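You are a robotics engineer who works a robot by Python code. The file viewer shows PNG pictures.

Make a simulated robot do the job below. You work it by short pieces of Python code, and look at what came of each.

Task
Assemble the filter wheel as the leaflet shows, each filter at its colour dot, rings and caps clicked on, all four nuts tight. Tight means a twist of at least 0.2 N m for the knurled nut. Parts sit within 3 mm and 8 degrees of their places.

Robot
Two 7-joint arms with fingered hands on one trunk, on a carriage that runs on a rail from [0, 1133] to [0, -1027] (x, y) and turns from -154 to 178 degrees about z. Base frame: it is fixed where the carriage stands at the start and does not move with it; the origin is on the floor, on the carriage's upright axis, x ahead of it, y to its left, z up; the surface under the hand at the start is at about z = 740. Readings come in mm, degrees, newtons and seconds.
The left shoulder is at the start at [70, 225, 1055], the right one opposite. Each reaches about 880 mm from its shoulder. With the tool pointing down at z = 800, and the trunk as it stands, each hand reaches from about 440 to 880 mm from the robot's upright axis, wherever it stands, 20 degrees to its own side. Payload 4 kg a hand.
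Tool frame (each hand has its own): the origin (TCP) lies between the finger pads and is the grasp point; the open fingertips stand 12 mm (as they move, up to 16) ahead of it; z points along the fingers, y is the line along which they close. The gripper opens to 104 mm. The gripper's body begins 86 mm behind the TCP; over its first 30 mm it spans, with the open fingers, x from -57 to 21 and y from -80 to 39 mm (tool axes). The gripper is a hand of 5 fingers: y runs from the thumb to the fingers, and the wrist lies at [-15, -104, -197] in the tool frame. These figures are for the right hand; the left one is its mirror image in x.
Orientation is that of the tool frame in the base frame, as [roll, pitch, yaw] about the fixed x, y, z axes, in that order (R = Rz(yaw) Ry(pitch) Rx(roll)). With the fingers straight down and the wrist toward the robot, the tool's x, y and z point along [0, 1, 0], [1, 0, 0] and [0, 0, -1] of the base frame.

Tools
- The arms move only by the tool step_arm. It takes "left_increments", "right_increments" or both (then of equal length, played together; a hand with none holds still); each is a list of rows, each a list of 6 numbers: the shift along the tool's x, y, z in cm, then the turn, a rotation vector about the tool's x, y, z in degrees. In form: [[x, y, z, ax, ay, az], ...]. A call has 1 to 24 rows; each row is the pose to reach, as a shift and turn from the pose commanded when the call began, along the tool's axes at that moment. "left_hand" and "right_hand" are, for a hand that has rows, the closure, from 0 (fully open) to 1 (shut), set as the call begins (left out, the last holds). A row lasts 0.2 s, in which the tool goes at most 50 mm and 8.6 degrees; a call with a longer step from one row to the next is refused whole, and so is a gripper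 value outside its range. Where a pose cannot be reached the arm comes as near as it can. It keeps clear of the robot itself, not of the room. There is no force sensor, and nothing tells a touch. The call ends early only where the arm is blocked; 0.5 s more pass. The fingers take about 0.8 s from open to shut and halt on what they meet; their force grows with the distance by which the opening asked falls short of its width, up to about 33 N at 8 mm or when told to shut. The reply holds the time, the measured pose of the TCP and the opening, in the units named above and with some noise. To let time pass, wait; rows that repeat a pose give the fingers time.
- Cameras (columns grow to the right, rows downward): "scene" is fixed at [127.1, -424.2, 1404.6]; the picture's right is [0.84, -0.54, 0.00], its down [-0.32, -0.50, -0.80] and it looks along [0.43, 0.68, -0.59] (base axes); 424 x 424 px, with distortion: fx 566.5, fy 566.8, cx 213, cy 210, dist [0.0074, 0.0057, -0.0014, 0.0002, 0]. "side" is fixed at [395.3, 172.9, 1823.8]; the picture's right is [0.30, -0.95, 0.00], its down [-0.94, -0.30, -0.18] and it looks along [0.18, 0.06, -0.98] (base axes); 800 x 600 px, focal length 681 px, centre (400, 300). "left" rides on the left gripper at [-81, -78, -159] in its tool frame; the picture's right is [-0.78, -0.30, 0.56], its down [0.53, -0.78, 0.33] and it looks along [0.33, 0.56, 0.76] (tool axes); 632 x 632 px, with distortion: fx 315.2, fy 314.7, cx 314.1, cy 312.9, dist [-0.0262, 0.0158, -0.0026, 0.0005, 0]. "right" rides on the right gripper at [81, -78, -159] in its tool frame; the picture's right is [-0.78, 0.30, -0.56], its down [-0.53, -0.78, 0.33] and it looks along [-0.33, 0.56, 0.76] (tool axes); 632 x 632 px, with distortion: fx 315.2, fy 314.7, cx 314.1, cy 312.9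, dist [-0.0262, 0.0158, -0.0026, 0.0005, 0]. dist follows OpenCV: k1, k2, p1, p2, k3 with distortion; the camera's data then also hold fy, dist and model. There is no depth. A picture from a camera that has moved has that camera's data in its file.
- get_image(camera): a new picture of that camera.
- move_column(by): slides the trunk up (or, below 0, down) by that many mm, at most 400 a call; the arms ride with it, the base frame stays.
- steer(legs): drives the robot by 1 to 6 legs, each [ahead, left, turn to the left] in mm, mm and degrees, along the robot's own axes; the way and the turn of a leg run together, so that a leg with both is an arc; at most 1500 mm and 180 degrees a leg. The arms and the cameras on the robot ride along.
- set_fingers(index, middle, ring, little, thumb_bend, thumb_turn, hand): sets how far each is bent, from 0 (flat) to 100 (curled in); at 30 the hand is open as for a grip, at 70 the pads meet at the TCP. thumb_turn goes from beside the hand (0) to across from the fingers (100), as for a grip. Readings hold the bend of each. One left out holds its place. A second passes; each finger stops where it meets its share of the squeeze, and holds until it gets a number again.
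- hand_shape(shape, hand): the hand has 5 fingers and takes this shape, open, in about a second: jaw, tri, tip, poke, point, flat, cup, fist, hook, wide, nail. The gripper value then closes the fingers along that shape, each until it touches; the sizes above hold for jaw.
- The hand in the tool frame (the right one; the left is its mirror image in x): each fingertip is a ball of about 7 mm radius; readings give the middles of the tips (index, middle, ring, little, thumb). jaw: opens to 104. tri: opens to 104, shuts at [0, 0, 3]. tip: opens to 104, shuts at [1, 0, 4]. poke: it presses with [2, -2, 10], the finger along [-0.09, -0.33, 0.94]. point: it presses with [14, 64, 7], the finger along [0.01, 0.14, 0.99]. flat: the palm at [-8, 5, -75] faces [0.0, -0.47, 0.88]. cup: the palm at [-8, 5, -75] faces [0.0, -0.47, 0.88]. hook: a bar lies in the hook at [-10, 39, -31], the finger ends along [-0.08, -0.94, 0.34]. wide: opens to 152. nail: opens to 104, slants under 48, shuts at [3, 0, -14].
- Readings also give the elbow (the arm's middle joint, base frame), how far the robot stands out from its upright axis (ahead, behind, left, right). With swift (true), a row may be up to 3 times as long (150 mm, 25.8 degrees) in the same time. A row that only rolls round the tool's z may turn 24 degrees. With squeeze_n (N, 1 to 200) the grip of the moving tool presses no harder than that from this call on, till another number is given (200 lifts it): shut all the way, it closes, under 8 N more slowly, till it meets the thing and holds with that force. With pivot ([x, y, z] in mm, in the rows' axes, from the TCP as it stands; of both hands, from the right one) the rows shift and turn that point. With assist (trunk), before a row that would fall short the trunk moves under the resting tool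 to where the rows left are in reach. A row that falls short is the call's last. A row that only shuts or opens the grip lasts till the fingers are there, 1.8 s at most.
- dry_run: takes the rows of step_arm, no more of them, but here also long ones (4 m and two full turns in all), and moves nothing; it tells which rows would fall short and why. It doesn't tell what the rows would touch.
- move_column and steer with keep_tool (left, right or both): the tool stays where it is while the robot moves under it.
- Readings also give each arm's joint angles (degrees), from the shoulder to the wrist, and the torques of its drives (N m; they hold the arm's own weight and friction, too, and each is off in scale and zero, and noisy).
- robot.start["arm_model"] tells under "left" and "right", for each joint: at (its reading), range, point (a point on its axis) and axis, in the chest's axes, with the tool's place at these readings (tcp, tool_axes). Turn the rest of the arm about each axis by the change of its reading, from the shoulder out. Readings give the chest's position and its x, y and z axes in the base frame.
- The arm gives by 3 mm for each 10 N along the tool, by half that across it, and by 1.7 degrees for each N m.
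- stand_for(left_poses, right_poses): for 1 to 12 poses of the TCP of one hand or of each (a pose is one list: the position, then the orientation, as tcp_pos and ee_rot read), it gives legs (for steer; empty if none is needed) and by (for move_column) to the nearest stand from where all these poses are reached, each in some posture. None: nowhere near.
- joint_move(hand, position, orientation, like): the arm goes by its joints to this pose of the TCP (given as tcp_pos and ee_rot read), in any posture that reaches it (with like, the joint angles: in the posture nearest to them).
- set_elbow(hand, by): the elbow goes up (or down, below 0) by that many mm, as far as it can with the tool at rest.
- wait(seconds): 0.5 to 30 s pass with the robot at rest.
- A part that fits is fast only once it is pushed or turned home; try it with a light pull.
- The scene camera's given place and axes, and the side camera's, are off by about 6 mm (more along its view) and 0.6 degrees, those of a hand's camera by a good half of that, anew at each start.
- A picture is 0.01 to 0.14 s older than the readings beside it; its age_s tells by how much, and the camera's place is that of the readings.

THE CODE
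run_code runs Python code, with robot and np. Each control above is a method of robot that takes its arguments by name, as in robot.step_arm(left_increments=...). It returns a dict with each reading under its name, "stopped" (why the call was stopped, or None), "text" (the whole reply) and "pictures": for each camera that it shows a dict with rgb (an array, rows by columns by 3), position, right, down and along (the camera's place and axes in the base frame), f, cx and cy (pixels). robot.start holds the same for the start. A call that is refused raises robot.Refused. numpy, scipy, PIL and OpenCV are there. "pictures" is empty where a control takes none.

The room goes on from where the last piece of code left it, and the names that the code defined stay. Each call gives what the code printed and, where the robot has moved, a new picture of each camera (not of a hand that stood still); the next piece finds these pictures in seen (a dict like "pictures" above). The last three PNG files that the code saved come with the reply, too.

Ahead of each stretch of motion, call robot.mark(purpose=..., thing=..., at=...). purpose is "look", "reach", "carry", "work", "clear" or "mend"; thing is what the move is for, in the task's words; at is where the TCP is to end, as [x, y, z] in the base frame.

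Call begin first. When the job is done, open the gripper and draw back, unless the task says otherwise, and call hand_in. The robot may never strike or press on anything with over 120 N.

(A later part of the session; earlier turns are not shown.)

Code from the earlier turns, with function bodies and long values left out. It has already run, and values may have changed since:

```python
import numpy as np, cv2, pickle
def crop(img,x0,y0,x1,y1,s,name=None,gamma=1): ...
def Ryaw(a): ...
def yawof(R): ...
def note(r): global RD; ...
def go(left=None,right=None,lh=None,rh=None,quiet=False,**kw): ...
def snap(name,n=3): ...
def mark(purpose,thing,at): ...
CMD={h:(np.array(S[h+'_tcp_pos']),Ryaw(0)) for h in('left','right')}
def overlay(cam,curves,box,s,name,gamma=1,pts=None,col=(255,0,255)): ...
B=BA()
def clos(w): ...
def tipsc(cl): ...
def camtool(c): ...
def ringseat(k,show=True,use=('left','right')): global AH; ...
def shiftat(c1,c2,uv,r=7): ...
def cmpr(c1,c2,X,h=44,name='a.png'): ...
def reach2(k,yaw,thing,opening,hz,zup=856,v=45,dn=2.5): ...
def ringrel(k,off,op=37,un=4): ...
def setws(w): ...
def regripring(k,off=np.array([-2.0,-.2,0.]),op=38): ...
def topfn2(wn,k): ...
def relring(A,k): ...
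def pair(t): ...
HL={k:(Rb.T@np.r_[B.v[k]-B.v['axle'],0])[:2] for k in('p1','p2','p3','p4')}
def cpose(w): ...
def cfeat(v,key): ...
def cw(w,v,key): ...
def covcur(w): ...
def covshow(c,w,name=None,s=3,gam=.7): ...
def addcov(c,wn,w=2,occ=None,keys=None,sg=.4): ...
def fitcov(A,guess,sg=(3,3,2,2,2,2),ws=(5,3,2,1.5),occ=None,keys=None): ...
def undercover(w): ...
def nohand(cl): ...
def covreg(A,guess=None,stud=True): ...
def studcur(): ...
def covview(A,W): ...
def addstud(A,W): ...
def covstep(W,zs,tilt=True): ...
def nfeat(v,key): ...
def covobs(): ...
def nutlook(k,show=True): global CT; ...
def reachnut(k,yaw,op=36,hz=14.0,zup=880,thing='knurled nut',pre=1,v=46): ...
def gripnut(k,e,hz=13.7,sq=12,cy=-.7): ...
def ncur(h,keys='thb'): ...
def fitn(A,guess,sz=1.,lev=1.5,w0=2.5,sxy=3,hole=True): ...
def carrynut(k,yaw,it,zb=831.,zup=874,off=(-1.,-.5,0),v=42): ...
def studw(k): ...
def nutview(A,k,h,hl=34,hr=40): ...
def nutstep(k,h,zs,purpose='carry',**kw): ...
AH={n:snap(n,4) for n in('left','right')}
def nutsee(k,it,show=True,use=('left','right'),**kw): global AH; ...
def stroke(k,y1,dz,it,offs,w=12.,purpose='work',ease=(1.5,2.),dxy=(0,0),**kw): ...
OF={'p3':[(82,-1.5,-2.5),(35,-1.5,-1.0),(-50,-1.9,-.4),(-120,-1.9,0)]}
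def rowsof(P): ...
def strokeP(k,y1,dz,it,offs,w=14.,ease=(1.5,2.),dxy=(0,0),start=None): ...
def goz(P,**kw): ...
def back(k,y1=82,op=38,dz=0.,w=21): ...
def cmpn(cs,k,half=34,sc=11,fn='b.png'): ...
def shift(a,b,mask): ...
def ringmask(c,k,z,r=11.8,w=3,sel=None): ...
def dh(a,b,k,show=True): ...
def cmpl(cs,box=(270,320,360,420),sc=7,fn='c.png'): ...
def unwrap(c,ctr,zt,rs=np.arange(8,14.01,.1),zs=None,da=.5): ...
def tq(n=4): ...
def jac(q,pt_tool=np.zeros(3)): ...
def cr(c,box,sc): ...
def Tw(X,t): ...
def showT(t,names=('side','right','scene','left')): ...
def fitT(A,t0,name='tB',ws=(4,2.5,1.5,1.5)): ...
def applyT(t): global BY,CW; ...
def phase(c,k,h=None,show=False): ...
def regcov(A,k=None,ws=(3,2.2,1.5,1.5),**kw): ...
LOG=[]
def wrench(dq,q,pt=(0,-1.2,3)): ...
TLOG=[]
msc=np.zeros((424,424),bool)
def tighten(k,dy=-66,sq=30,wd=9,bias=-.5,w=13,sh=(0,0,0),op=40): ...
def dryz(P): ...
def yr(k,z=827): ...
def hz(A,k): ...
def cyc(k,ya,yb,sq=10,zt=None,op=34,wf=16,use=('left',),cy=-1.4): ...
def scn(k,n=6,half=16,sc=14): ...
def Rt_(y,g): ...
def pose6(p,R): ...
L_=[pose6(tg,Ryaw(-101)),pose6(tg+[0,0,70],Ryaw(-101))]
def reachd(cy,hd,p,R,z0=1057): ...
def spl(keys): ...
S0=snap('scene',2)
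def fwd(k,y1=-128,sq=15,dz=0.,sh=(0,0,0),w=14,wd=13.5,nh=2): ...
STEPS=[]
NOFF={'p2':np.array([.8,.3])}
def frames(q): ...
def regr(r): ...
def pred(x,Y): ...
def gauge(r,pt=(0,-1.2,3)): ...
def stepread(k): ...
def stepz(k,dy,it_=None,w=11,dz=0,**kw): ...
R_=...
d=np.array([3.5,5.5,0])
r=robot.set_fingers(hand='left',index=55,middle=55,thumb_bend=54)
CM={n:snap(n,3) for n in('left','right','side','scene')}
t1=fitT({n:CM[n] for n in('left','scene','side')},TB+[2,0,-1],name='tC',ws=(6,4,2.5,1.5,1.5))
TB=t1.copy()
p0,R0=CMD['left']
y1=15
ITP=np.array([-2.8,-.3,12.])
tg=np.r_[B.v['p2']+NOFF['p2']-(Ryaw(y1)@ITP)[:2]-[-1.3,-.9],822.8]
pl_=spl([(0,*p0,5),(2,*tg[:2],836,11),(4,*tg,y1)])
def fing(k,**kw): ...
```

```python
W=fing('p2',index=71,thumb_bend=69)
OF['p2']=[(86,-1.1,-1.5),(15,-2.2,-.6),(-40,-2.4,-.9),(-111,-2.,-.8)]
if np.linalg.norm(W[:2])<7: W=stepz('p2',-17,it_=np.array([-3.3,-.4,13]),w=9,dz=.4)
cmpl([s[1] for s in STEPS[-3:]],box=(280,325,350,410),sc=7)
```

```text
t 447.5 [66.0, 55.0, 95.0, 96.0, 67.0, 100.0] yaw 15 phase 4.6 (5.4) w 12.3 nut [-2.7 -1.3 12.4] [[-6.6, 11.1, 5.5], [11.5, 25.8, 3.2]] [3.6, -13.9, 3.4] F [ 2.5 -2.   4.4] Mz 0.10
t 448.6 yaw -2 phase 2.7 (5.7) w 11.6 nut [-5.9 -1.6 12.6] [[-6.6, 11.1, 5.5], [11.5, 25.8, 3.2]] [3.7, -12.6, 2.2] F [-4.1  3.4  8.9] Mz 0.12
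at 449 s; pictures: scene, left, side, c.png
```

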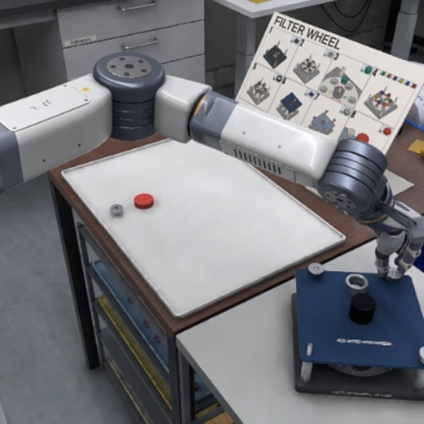

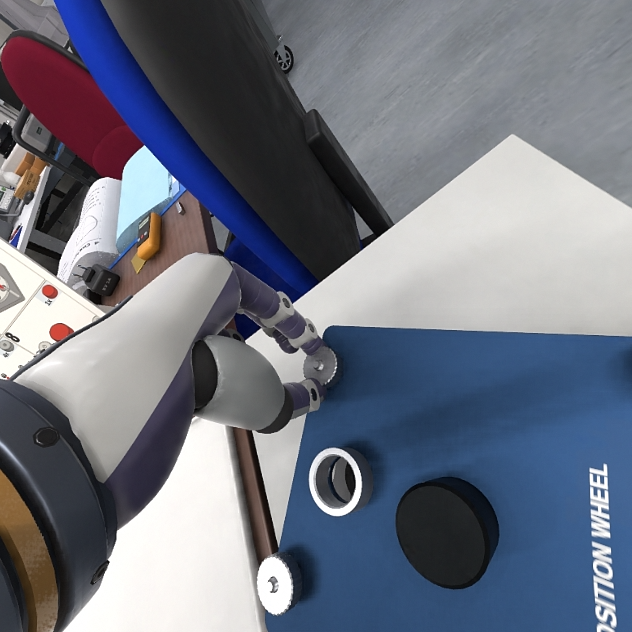

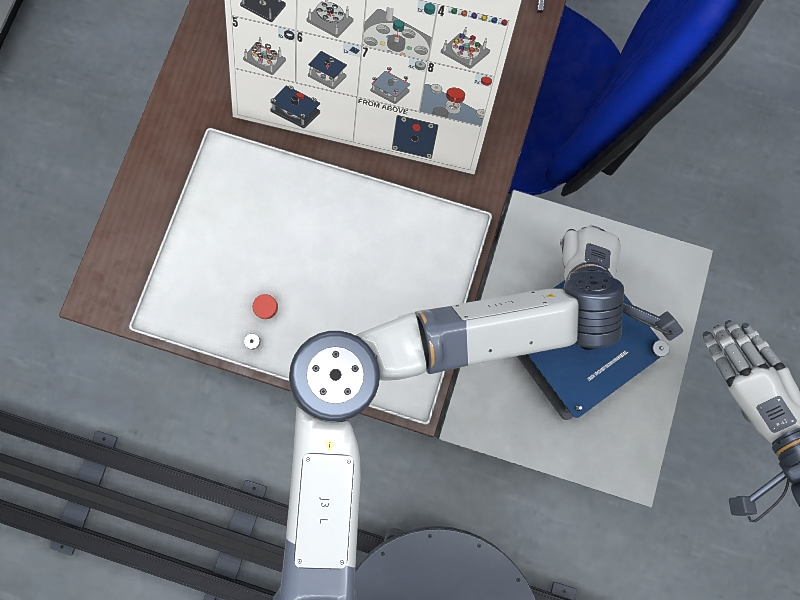

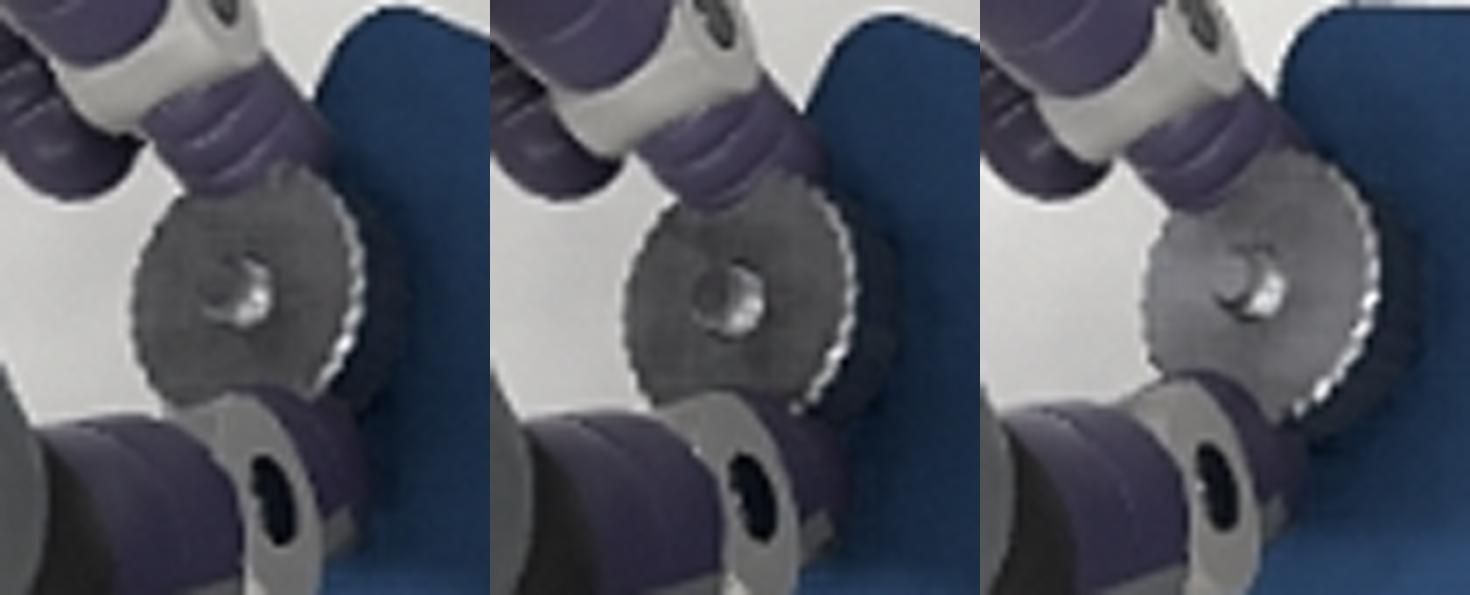

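```python
import inspect
from PIL import Image
for n,fn in (('left','a.png'),('right','b.png'),('side','c.png')):
    im=robot.get_image(camera=n)['pictures'][n]['rgb']
    Image.fromarray(im).resize((im.shape[1]*3//2,im.shape[0]*3//2),Image.LANCZOS).save(fn)
print({k:v for k,v in RD.items() if k not in('pictures','text')})
```

```text
{'stopped': None, 'time_s': 448.6, 'left_tcp_pos': [705.2, -36.8, 824.7], 'left_ee_rot': [179.7, -0.2, 88.2], 'left_gripper_width': 11.6, 'left_shape': 'fingers', 'left_bend': [65.0, 55.0, 95.0, 96.0, 67.0, 100.0], 'left_fingertips': [[-6.6, 11.1, 5.5], [11.5, 25.8, 3.2], [24.5, -6.9, -55.3], [35.6, -8.1, -62.0], [3.7, -12.6, 2.2]], 'left_joint angles': [90.9, 26.7, -99.1, 79.8, 57.5, -65.0, 69.2], 'left_joint torques': [15.54, -1.87, 4.73, -0.1, -0.29, 1.12, 0.04], 'left_elbow': [430.0, 245.8, 1068.3], 'right_tcp_pos': [634.5, -281.5, 816.9], 'right_ee_rot': [152.6, 24.6, 136.3], 'right_gripper_width': 103.8, 'right_shape': 'jaw', 'right_bend': [30.0, 30.0, 30.0, 30.0, 30.0, 97.0], 'right_fingertips': [[5.6, 57.4, 3.2], [-10.9, 58.8, 4.0], [-28.2, 59.0, -0.4], [-42.3, 57.2, -19.4], [0.4, -58.5, 1.6]], 'right_joint angles': [83.6, 50.1, -102.9, 96.4, -131.8, 7.4, -169.8], 'right_joint torques': [15.65, 0.89, 8.13, 0.36, 0.02, -0.81, 0.13], 'right_elbow': [235.5, -566.9, 1035.1], "left joints allow a turn about the tool's z of": [100.0, -90.0], 'trunk travel left (down, up)': [-558.0, 382.0], 'robot x, y, heading': [-0.1, -55.9, -8.0], 'stands out': [758.0, 318.0, 1414.0, 1196.0], 'chest position': [-0.0, -55.2, 1064.3], 'chest axes': [[0.9905, -0.1372, 0.0005], [0.1372, 0.9905, -0.0003], [-0.0004, 0.0004, 1.0]]}
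at 449 s; pictures: a.png, b.png, c.png
```

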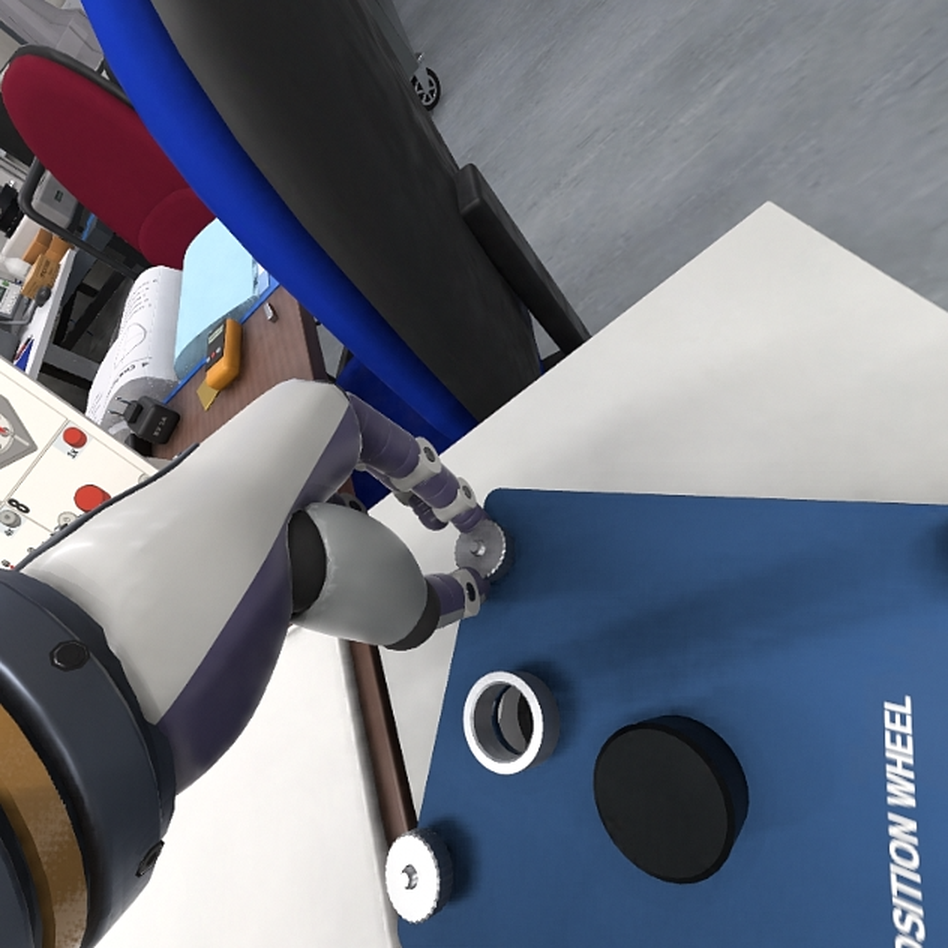

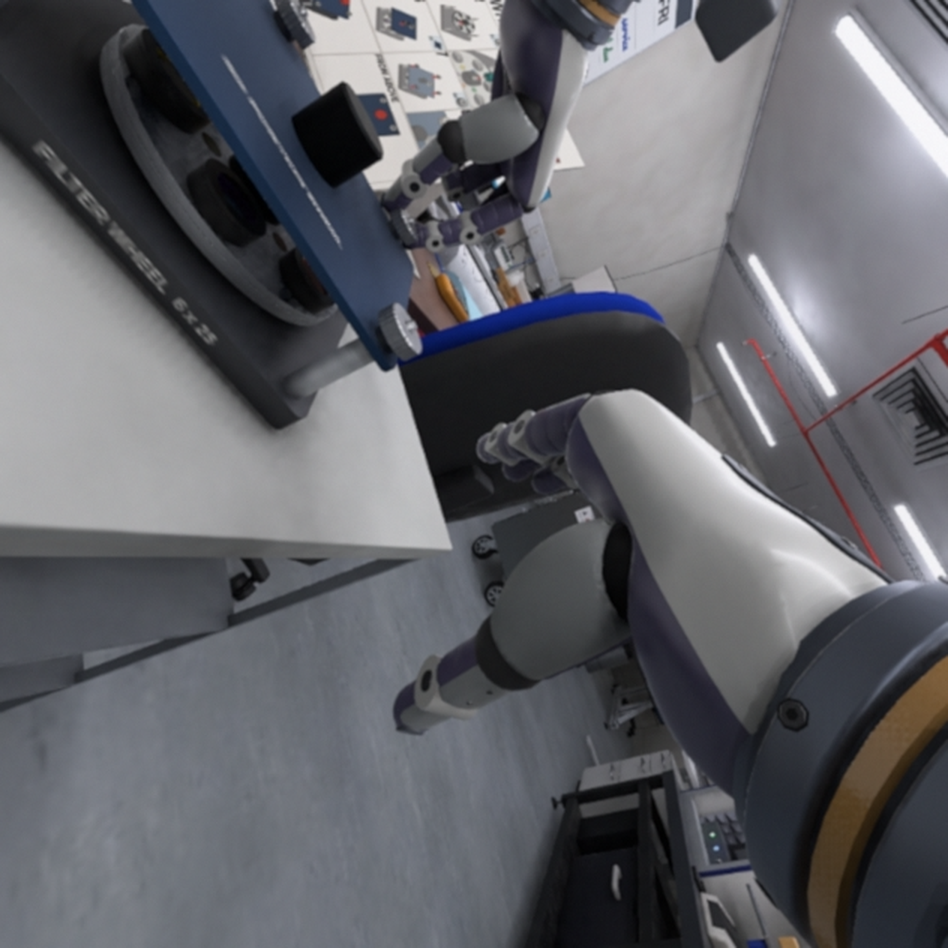

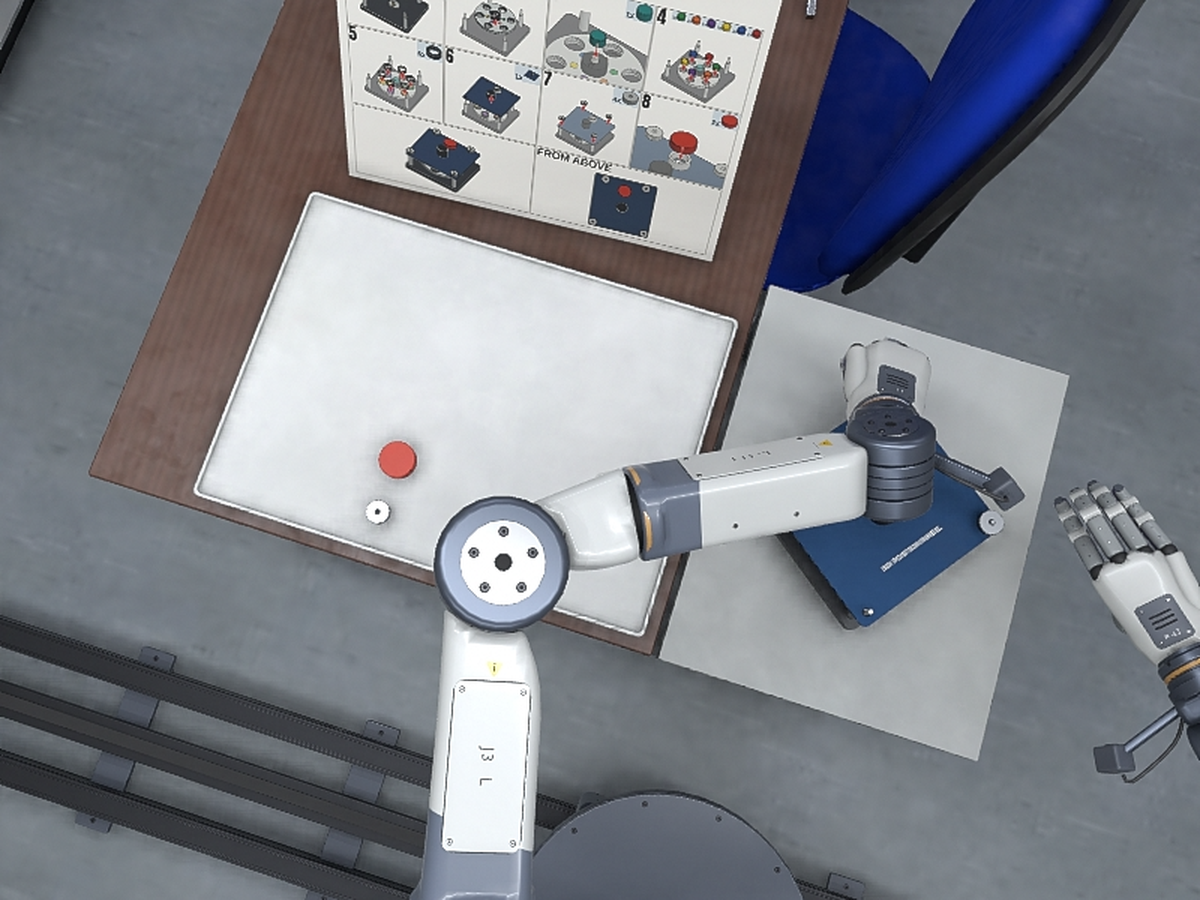

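```python
print(type(LOG),len(LOG),type(LOG[-1]))
print(B.v['nutG'])
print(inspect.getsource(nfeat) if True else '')
for r in LOG:
    if not isinstance(r,dict): r=r[0] if isinstance(r[0],dict) else r[-1]
    if r['time_s']<330: continue
    p=np.array(r['left_tcp_pos'])
    k=min(['p1','p2','p3','p4'],key=lambda k:np.linalg.norm(B.v[k]-p[:2]))
    if np.linalg.norm(B.v[k]-p[:2])>15 or r['left_gripper_width']>25: continue
    W,s=gauge(r); T=r['left_fingertips']
    print('%.1f %s z%.1f yaw%5.0f w%.1f'%(r['time_s'],k,p[2],(r['left_ee_rot'][2]-90+180)%360-180,r['left_gripper_width']),T[0],T[1],T[4],'F',W[:3].round(1),'Mz %.2f'%W[5],'t7 %.2f'%r['left_joint torques'][6])
```

```text
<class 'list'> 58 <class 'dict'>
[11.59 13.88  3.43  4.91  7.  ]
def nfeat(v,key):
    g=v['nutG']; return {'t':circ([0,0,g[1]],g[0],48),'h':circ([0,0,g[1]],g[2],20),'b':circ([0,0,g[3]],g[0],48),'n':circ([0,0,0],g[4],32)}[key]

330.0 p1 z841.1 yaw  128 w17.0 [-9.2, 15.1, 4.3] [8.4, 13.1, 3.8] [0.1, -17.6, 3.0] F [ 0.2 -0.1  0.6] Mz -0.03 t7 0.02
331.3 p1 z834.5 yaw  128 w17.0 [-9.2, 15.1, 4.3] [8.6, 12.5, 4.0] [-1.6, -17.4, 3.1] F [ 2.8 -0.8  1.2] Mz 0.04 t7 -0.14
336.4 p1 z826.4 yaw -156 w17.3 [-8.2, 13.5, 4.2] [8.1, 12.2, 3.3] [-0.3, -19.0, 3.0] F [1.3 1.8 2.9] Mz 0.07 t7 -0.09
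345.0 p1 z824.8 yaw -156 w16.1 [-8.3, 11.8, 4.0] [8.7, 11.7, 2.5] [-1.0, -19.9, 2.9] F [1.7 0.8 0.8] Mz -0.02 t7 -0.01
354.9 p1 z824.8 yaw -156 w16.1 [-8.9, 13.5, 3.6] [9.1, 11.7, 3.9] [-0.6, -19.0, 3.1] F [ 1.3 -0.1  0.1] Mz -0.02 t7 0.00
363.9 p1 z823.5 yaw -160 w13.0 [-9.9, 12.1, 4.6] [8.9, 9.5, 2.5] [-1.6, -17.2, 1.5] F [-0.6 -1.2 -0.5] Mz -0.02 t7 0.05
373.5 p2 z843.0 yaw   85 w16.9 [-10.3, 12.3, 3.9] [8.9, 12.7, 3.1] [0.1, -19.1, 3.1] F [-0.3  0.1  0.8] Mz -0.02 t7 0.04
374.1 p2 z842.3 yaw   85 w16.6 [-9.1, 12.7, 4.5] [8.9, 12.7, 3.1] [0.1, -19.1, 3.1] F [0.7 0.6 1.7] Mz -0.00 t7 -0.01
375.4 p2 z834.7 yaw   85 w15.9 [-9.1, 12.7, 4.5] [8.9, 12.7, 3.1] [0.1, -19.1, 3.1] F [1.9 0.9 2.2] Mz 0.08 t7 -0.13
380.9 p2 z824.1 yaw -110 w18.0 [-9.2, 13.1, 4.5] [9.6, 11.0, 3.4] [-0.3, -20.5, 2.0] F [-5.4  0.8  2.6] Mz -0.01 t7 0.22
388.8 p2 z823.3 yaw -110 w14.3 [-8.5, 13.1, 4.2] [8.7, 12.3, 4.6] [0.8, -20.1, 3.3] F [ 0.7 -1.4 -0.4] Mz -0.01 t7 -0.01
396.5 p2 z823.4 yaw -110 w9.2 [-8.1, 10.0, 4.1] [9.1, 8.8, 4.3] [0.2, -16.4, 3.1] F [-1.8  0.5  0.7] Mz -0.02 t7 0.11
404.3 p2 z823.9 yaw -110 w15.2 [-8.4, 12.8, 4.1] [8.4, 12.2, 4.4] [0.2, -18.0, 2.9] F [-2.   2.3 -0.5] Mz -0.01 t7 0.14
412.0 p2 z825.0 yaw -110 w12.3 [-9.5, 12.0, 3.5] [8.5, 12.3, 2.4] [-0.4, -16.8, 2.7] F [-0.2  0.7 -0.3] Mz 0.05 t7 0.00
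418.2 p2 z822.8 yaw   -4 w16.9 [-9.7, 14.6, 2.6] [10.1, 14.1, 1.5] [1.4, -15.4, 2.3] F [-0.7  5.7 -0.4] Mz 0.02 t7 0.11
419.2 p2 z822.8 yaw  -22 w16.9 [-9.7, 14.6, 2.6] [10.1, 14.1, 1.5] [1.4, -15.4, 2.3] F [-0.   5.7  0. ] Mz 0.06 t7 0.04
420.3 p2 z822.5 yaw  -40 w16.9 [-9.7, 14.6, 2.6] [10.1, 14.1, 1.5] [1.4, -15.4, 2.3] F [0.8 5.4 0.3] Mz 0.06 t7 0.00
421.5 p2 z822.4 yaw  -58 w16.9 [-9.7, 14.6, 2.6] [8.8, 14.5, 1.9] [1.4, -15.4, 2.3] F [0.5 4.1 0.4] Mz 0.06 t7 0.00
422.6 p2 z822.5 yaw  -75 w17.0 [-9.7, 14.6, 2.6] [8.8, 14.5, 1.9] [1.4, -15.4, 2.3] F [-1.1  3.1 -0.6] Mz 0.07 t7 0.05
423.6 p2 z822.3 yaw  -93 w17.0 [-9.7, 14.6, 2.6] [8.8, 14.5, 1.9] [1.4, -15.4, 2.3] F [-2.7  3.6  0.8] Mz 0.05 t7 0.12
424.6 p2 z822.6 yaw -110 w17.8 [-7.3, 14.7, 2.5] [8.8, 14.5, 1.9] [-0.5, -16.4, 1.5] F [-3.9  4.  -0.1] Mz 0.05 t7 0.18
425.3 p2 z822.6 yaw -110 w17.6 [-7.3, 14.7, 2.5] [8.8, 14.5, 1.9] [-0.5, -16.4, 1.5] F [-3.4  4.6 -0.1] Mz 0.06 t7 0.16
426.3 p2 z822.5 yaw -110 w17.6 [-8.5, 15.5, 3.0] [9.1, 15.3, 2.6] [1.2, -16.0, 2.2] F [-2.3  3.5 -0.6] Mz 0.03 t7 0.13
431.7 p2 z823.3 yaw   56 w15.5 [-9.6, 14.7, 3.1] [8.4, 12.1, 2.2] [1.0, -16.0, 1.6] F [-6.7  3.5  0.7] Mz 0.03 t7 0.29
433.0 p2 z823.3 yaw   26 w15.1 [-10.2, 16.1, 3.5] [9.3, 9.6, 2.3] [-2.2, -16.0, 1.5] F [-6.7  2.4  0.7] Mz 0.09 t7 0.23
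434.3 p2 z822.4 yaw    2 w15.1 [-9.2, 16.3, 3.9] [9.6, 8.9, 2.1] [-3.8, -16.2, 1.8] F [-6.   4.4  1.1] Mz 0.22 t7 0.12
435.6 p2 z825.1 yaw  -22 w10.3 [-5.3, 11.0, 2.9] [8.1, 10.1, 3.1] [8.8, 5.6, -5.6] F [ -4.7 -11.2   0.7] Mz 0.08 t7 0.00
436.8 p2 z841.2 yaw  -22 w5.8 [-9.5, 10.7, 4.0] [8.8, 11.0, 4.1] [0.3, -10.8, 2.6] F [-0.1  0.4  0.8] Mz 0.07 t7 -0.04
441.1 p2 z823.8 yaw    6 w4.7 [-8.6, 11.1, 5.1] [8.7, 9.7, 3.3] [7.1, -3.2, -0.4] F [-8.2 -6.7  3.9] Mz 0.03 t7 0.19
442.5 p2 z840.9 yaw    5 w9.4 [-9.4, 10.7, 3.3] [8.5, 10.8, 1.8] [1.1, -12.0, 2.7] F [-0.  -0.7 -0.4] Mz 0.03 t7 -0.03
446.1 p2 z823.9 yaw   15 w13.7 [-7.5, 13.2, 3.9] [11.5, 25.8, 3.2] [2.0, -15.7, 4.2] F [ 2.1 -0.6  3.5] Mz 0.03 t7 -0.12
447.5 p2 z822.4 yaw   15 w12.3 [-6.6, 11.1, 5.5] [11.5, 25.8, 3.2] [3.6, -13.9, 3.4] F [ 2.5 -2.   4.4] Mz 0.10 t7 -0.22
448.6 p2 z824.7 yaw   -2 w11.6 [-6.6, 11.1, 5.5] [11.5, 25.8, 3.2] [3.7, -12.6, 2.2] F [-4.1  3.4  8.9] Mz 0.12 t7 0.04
at 449 s; pictures: none, as the robot has not moved
```

```python
AH={n:snap(n,6) for n in('left','right')}
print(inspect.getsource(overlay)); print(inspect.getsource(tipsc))
def avg(n,k=6): return np.mean([robot.get_image(camera=n)['pictures'][n]['rgb'].astype(float) for _ in range(k)],0)
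L_=avg('left'); R_=avg('right')
def crop(im,box,s,fn,g=.7):
    a=(255*(im[box[1]:box[3],box[0]:box[2]]/255)**g).astype(np.uint8); Image.fromarray(a).resize(((box[2]-box[0])*s,(box[3]-box[1])*s),Image.BICUBIC).save(fn)
crop(L_,(270,310,370,430),8,'a.png'); crop(R_,(230,100,330,190),9,'b.png')
```

```text
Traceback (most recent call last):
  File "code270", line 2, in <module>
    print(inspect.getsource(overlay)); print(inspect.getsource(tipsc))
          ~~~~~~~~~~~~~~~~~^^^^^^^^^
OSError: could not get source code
at 449 s; pictures: none, as the robot has not moved
```

```python
def avg(n,k=6): return np.mean([robot.get_image(camera=n)['pictures'][n]['rgb'].astype(float) for _ in range(k)],0)
L_=avg('left'); R_=avg('right')
def cropz(im,box,s,fn,g=.7):
    a=(255*(im[box[1]:box[3],box[0]:box[2]]/255)**g).astype(np.uint8); Image.fromarray(a).resize(((box[2]-box[0])*s,(box[3]-box[1])*s),Image.BICUBIC).save(fn)
cropz(L_,(270,310,370,430),8,'a.png'); cropz(R_,(230,100,330,190),9,'b.png')
```

```text
at 449 s; pictures: a.png, b.png
```

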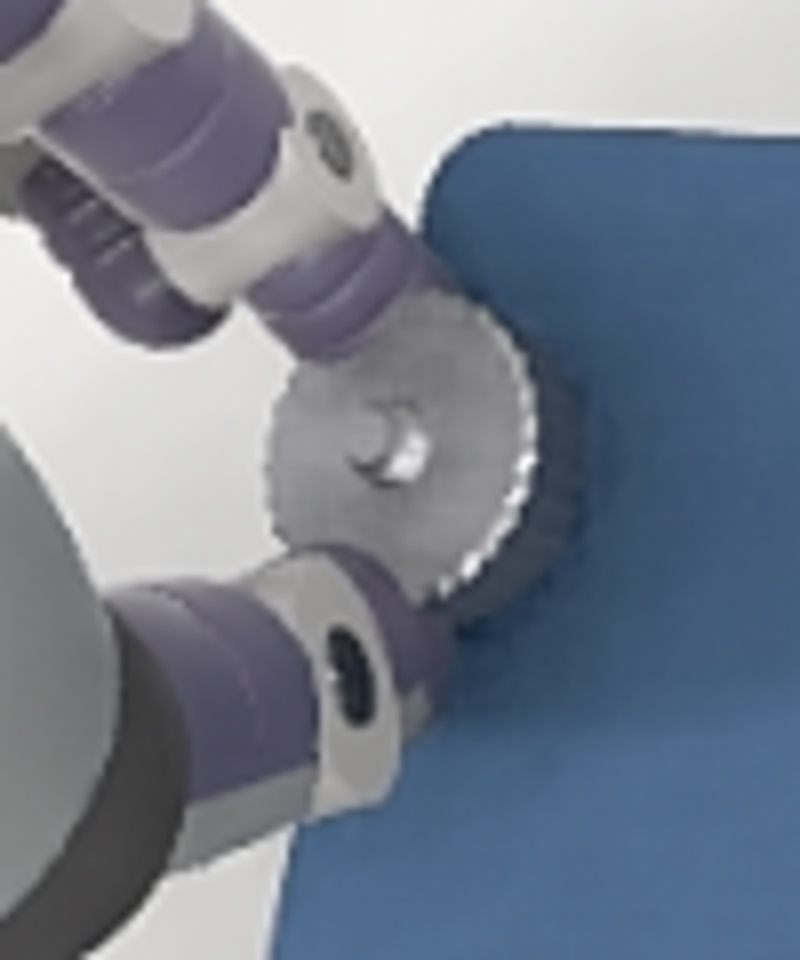

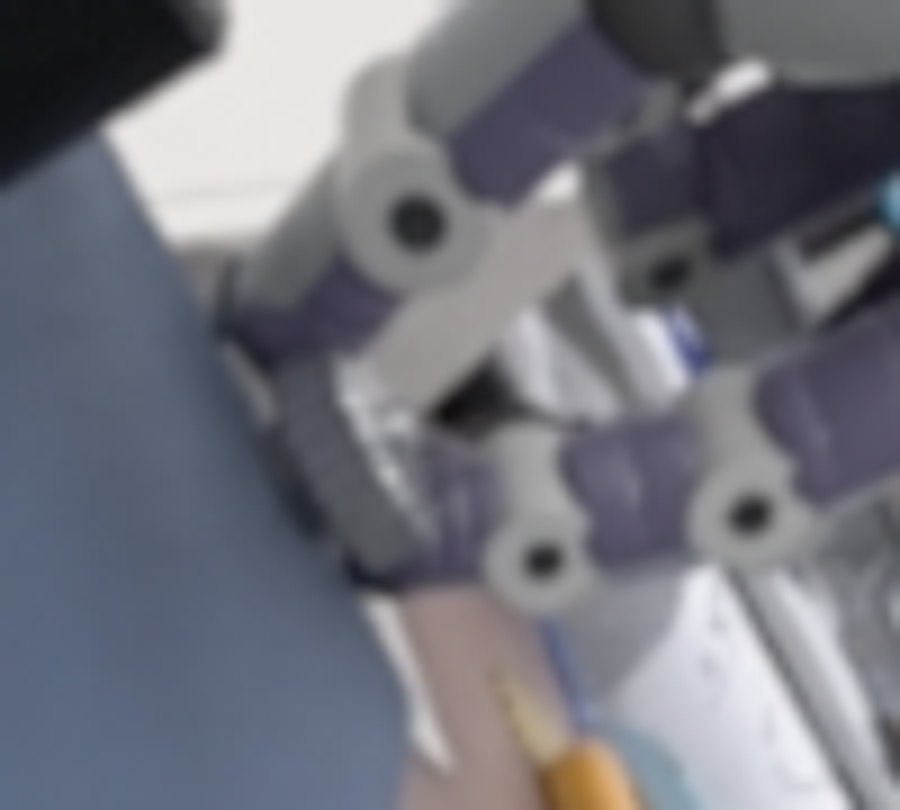

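```python
from scipy.ndimage import gaussian_filter1d as g1
print(len(STEPS),len(TLOG))
for r,c,u in STEPS:
    p=np.array(r['left_tcp_pos']); k=min(['p1','p2','p3','p4'],key=lambda k:np.linalg.norm(B.v[k]-p[:2]))
    W,s=gauge(r); T=r['left_fingertips']
    try:
        hh,_=fitn({'left':c},np.r_[B.v[k]+NOFF.get(k,0),811.2,0,0],sz=.15); ph,a_,_=phase(c,k,hh)
    except Exception as e: ph=a_=-1
    print('%.1f %s yaw%5.0f w%.1f'%(r['time_s'],k,(r['left_ee_rot'][2]-90+180)%360-180,r['left_gripper_width']),T[0],T[1],T[4],'F',W[:3].round(1),'Mz %.2f'%W[5],'ph %.1f (%.1f)'%(ph,a_))
for k,r1,r2,c1 in TLOG:
    W,s=gauge(r1); T=r1['left_fingertips']; print(k,r1['time_s'],r1['left_ee_rot'][2]-90,r1['left_gripper_width'],T[0],T[1],T[4],W.round(2))
```

```text
17 2
418.2 p2 yaw   -4 w16.9 [-9.7, 14.6, 2.6] [10.1, 14.1, 1.5] [1.4, -15.4, 2.3] F [-0.7  5.7 -0.4] Mz 0.02 ph 8.4 (1.5)
419.2 p2 yaw  -22 w16.9 [-9.7, 14.6, 2.6] [10.1, 14.1, 1.5] [1.4, -15.4, 2.3] F [-0.   5.7  0. ] Mz 0.06 ph 3.5 (5.4)
420.3 p2 yaw  -40 w16.9 [-9.7, 14.6, 2.6] [10.1, 14.1, 1.5] [1.4, -15.4, 2.3] F [0.8 5.4 0.3] Mz 0.06 ph 9.3 (1.2)
421.5 p2 yaw  -58 w16.9 [-9.7, 14.6, 2.6] [8.8, 14.5, 1.9] [1.4, -15.4, 2.3] F [0.5 4.1 0.4] Mz 0.06 ph 11.9 (5.8)
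422.6 p2 yaw  -75 w17.0 [-9.7, 14.6, 2.6] [8.8, 14.5, 1.9] [1.4, -15.4, 2.3] F [-1.1  3.1 -0.6] Mz 0.07 ph 7.0 (5.7)
423.6 p2 yaw  -93 w17.0 [-9.7, 14.6, 2.6] [8.8, 14.5, 1.9] [1.4, -15.4, 2.3] F [-2.7  3.6  0.8] Mz 0.05 ph 0.2 (2.4)
424.6 p2 yaw -110 w17.8 [-7.3, 14.7, 2.5] [8.8, 14.5, 1.9] [-0.5, -16.4, 1.5] F [-3.9  4.  -0.1] Mz 0.05 ph 6.8 (1.1)
425.3 p2 yaw -110 w17.6 [-7.3, 14.7, 2.5] [8.8, 14.5, 1.9] [-0.5, -16.4, 1.5] F [-3.4  4.6 -0.1] Mz 0.06 ph 2.2 (0.6)
426.3 p2 yaw -110 w17.6 [-8.5, 15.5, 3.0] [9.1, 15.3, 2.6] [1.2, -16.0, 2.2] F [-2.3  3.5 -0.6] Mz 0.03 ph 6.6 (3.5)
431.7 p2 yaw   56 w15.5 [-9.6, 14.7, 3.1] [8.4, 12.1, 2.2] [1.0, -16.0, 1.6] F [-6.7  3.5  0.7] Mz 0.03 ph 6.7 (1.2)
433.0 p2 yaw   26 w15.1 [-10.2, 16.1, 3.5] [9.3, 9.6, 2.3] [-2.2, -16.0, 1.5] F [-6.7  2.4  0.7] Mz 0.09 ph 0.5 (1.1)
434.3 p2 yaw    2 w15.1 [-9.2, 16.3, 3.9] [9.6, 8.9, 2.1] [-3.8, -16.2, 1.8] F [-6.   4.4  1.1] Mz 0.22 ph 10.1 (3.8)
435.6 p2 yaw  -22 w10.3 [-5.3, 11.0, 2.9] [8.1, 10.1, 3.1] [8.8, 5.6, -5.6] F [ -4.7 -11.2   0.7] Mz 0.08 ph 10.6 (2.0)
441.1 p2 yaw    6 w4.7 [-8.6, 11.1, 5.1] [8.7, 9.7, 3.3] [7.1, -3.2, -0.4] F [-8.2 -6.7  3.9] Mz 0.03 ph 11.6 (4.6)
446.1 p2 yaw   15 w13.7 [-7.5, 13.2, 3.9] [11.5, 25.8, 3.2] [2.0, -15.7, 4.2] F [ 2.1 -0.6  3.5] Mz 0.03 ph 5.5 (5.7)
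447.5 p2 yaw   15 w12.3 [-6.6, 11.1, 5.5] [11.5, 25.8, 3.2] [3.6, -13.9, 3.4] F [ 2.5 -2.   4.4] Mz 0.10 ph 4.6 (5.4)
448.6 p2 yaw   -2 w11.6 [-6.6, 11.1, 5.5] [11.5, 25.8, 3.2] [3.7, -12.6, 2.2] F [-4.1  3.4  8.9] Mz 0.12 ph 2.7 (5.7)
Traceback (most recent call last):
  File "code272", line 10, in <module>
    for k,r1,r2,c1 in TLOG:
        ^^^^^^^^^^
ValueError: not enough values to unpack (expected 4, got 3)
at 449 s; pictures: none, as the robot has not moved
```

```python
print('base shift',shift(S0,snap('scene',3),msc))
print(TB)
for r,c,u in STEPS[-5:]:
    p,R=camtool(c); print(r['time_s'],'cam tool',p.round(2),'meas',r['left_tcp_pos'],(p-r['left_tcp_pos']).round(1))
```

```text
base shift (array([-0.12, -0.51]), np.float64(3.301723968444981))
[ 6.66 -3.77  3.5 ]
435.6 cam tool [708.67 -38.7  823.84] meas [708.1, -39.7, 825.1] [ 0.6  1.  -1.3]
441.1 cam tool [705.15 -31.51 823.47] meas [706.8, -33.3, 823.8] [-1.6  1.8 -0.3]
446.1 cam tool [703.67 -39.32 823.68] meas [704.7, -38.3, 823.9] [-1.  -1.  -0.2]
447.5 cam tool [704.61 -39.   823.63] meas [704.6, -39.1, 822.4] [0.  0.1 1.2]
448.6 cam tool [706.09 -35.65 823.83] meas [705.2, -36.8, 824.7] [ 0.9  1.1 -0.9]
at 449 s; pictures: none, as the robot has not moved
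```

```python
W=stepz('p2',-24,it_=np.array([-1.3,.2,13]),w=12)
print('base shift',shift(S0,snap('scene',2),msc)[0], RD['left_bend'])
cropz(avg('left',3),(270,310,370,430),8,'a.png')
```

```text
t 450.1 yaw -26 phase 4.9 (0.6) w 6.3 nut [-10.   -2.9  12.2] [[-6.2, 8.0, 4.0], [11.5, 25.8, 3.2]] [0.2, -12.1, 3.6] F [-8.9 -3.4  3.8] Mz 0.15
base shift [-1.9   1.22] [69.0, 55.0, 95.0, 96.0, 68.0, 100.0]
at 450 s; pictures: scene, left, side, a.png
```

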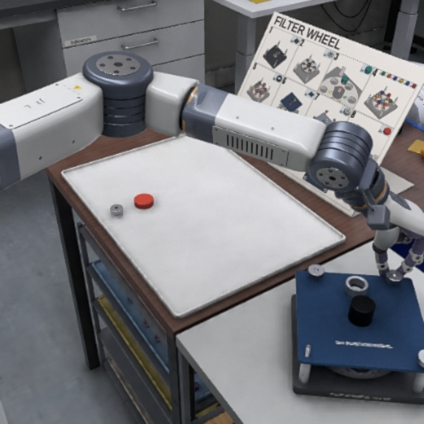

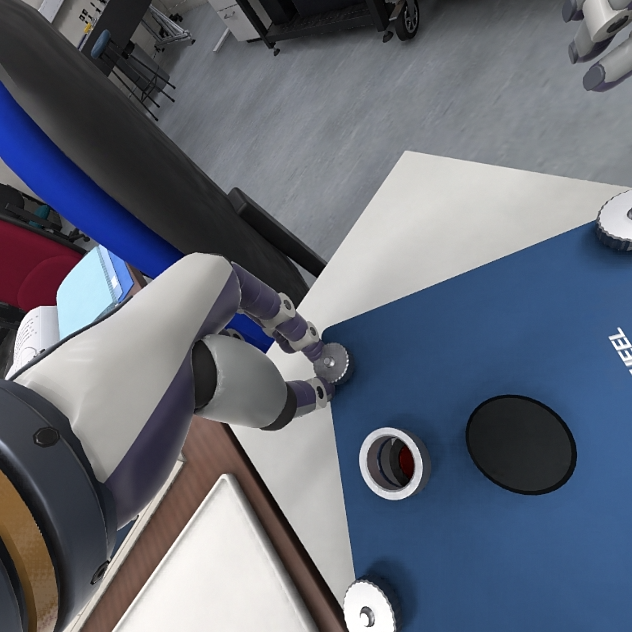

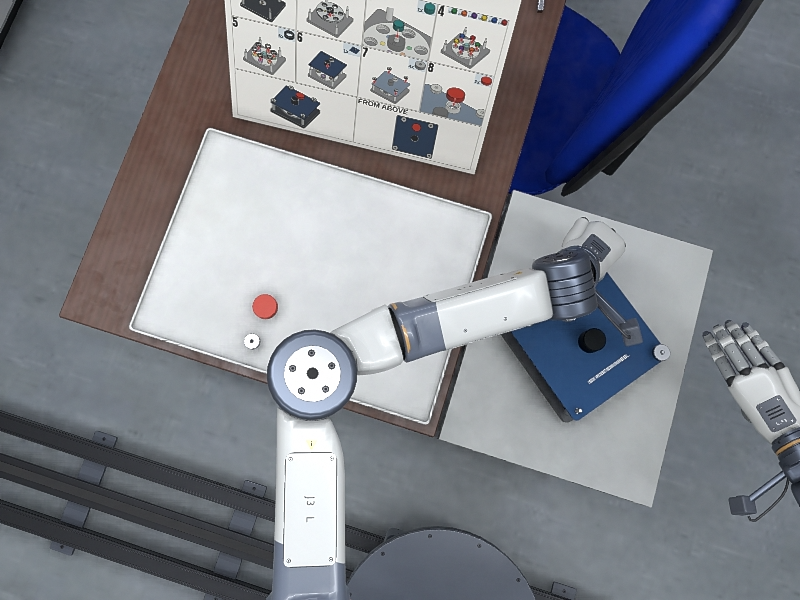

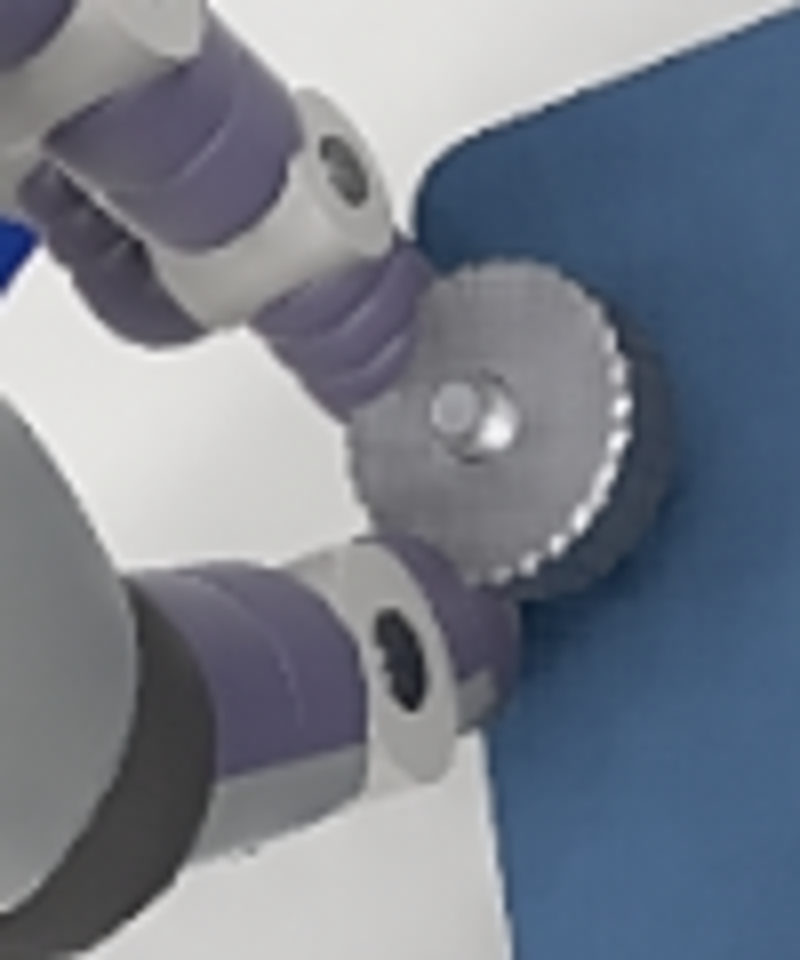

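```python
p0,R0=CMD['left']; y0=yawof(R0); pm=np.array(RD['left_tcp_pos']); print(p0,pm,y0)
r=robot.get_image(camera='left'); print([k for k in r.keys()])
nutw=pm+R0@np.array([-10,-2.9,0]); print('nut about',nutw)
y1=50; tg=np.r_[nutw[:2],844]-Ryaw(y1)@np.array([0,3.,0])+[1.4,1.,0]; tg[2]=844
P=spl([(0,*p0,y0),(2,*p0,y0),(4,*p0[:2],836,y0+4),(6,*((p0[:2]+tg[:2])/2),844,y0+36),(9,*tg,y1)])
mark('clear','knurled nut',tg); goz(P,lh=clos(44),squeeze_n=200,swift=True)
print(RD['left_shape'],RD['left_fingertips'],RD['left_bend'])
```

```text
[705.83 -39.78 823.2 ] [708.8 -35.9 824.7] -26.000000000000014
['stopped', 'text', 'taken', 'pictures']
nut about [701.81 -43.62 824.7 ]
left t 453.0 cmd [701.28 -44.91 844.  ] yaw 50.0 meas-cmd [-1.58 -0.59  0.2 ] rot [ 0.02 -0.28 -0.2 ] w 46.0 stopped None
tri [[-7.2, 29.8, 3.5], [9.2, 29.1, 4.1], [24.5, -6.9, -55.3], [35.6, -8.1, -62.0], [0.8, -31.4, 2.8]] [53.0, 53.0, 95.0, 96.0, 52.0, 100.0]
at 453 s; pictures: scene, left, side
```

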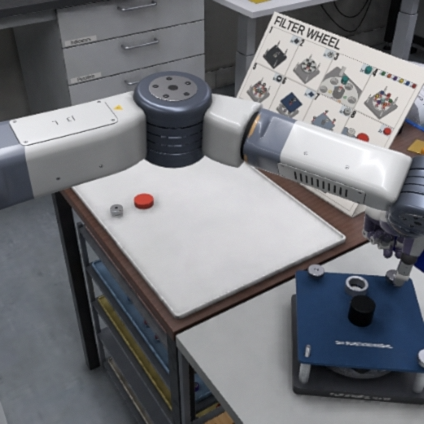

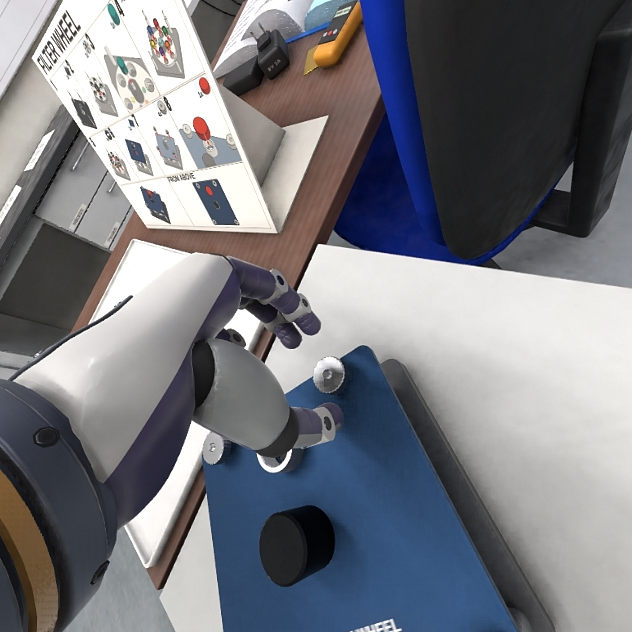

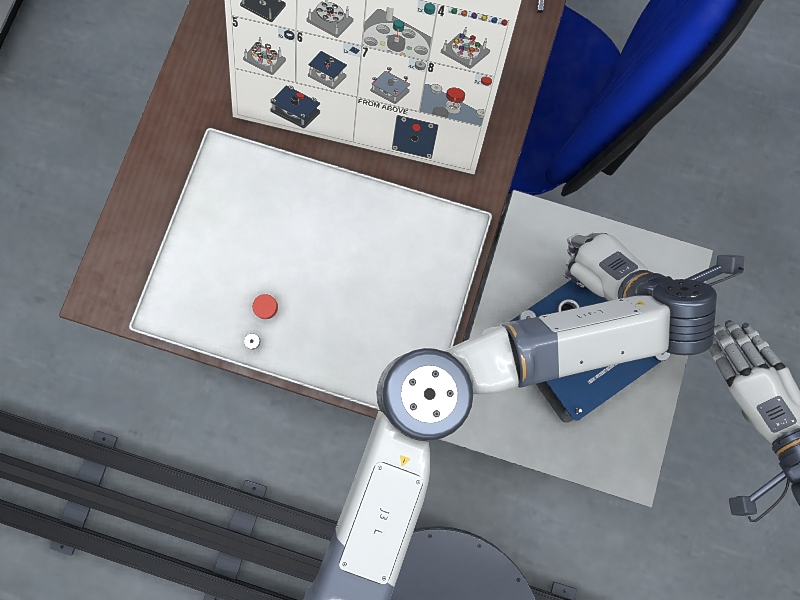

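```python
CM={n:snap(n,4) for n in('left','scene','side','right')}
t=fitT({n:CM[n] for n in('left','scene','side')},TB+[-2,-1.5,-1],name='tB5'); showT(t)
```

```text
[ 1.99 -6.33  2.43] [0.15 0.12 0.1 ] true-cmd [-0.95 -1.37  0.41] meas-cmd [-1.58 -0.59  0.2 ] [ 0.6  -1.46 -1.74  0.06  0.14 -0.05]
at 453 s; pictures: a.png
```

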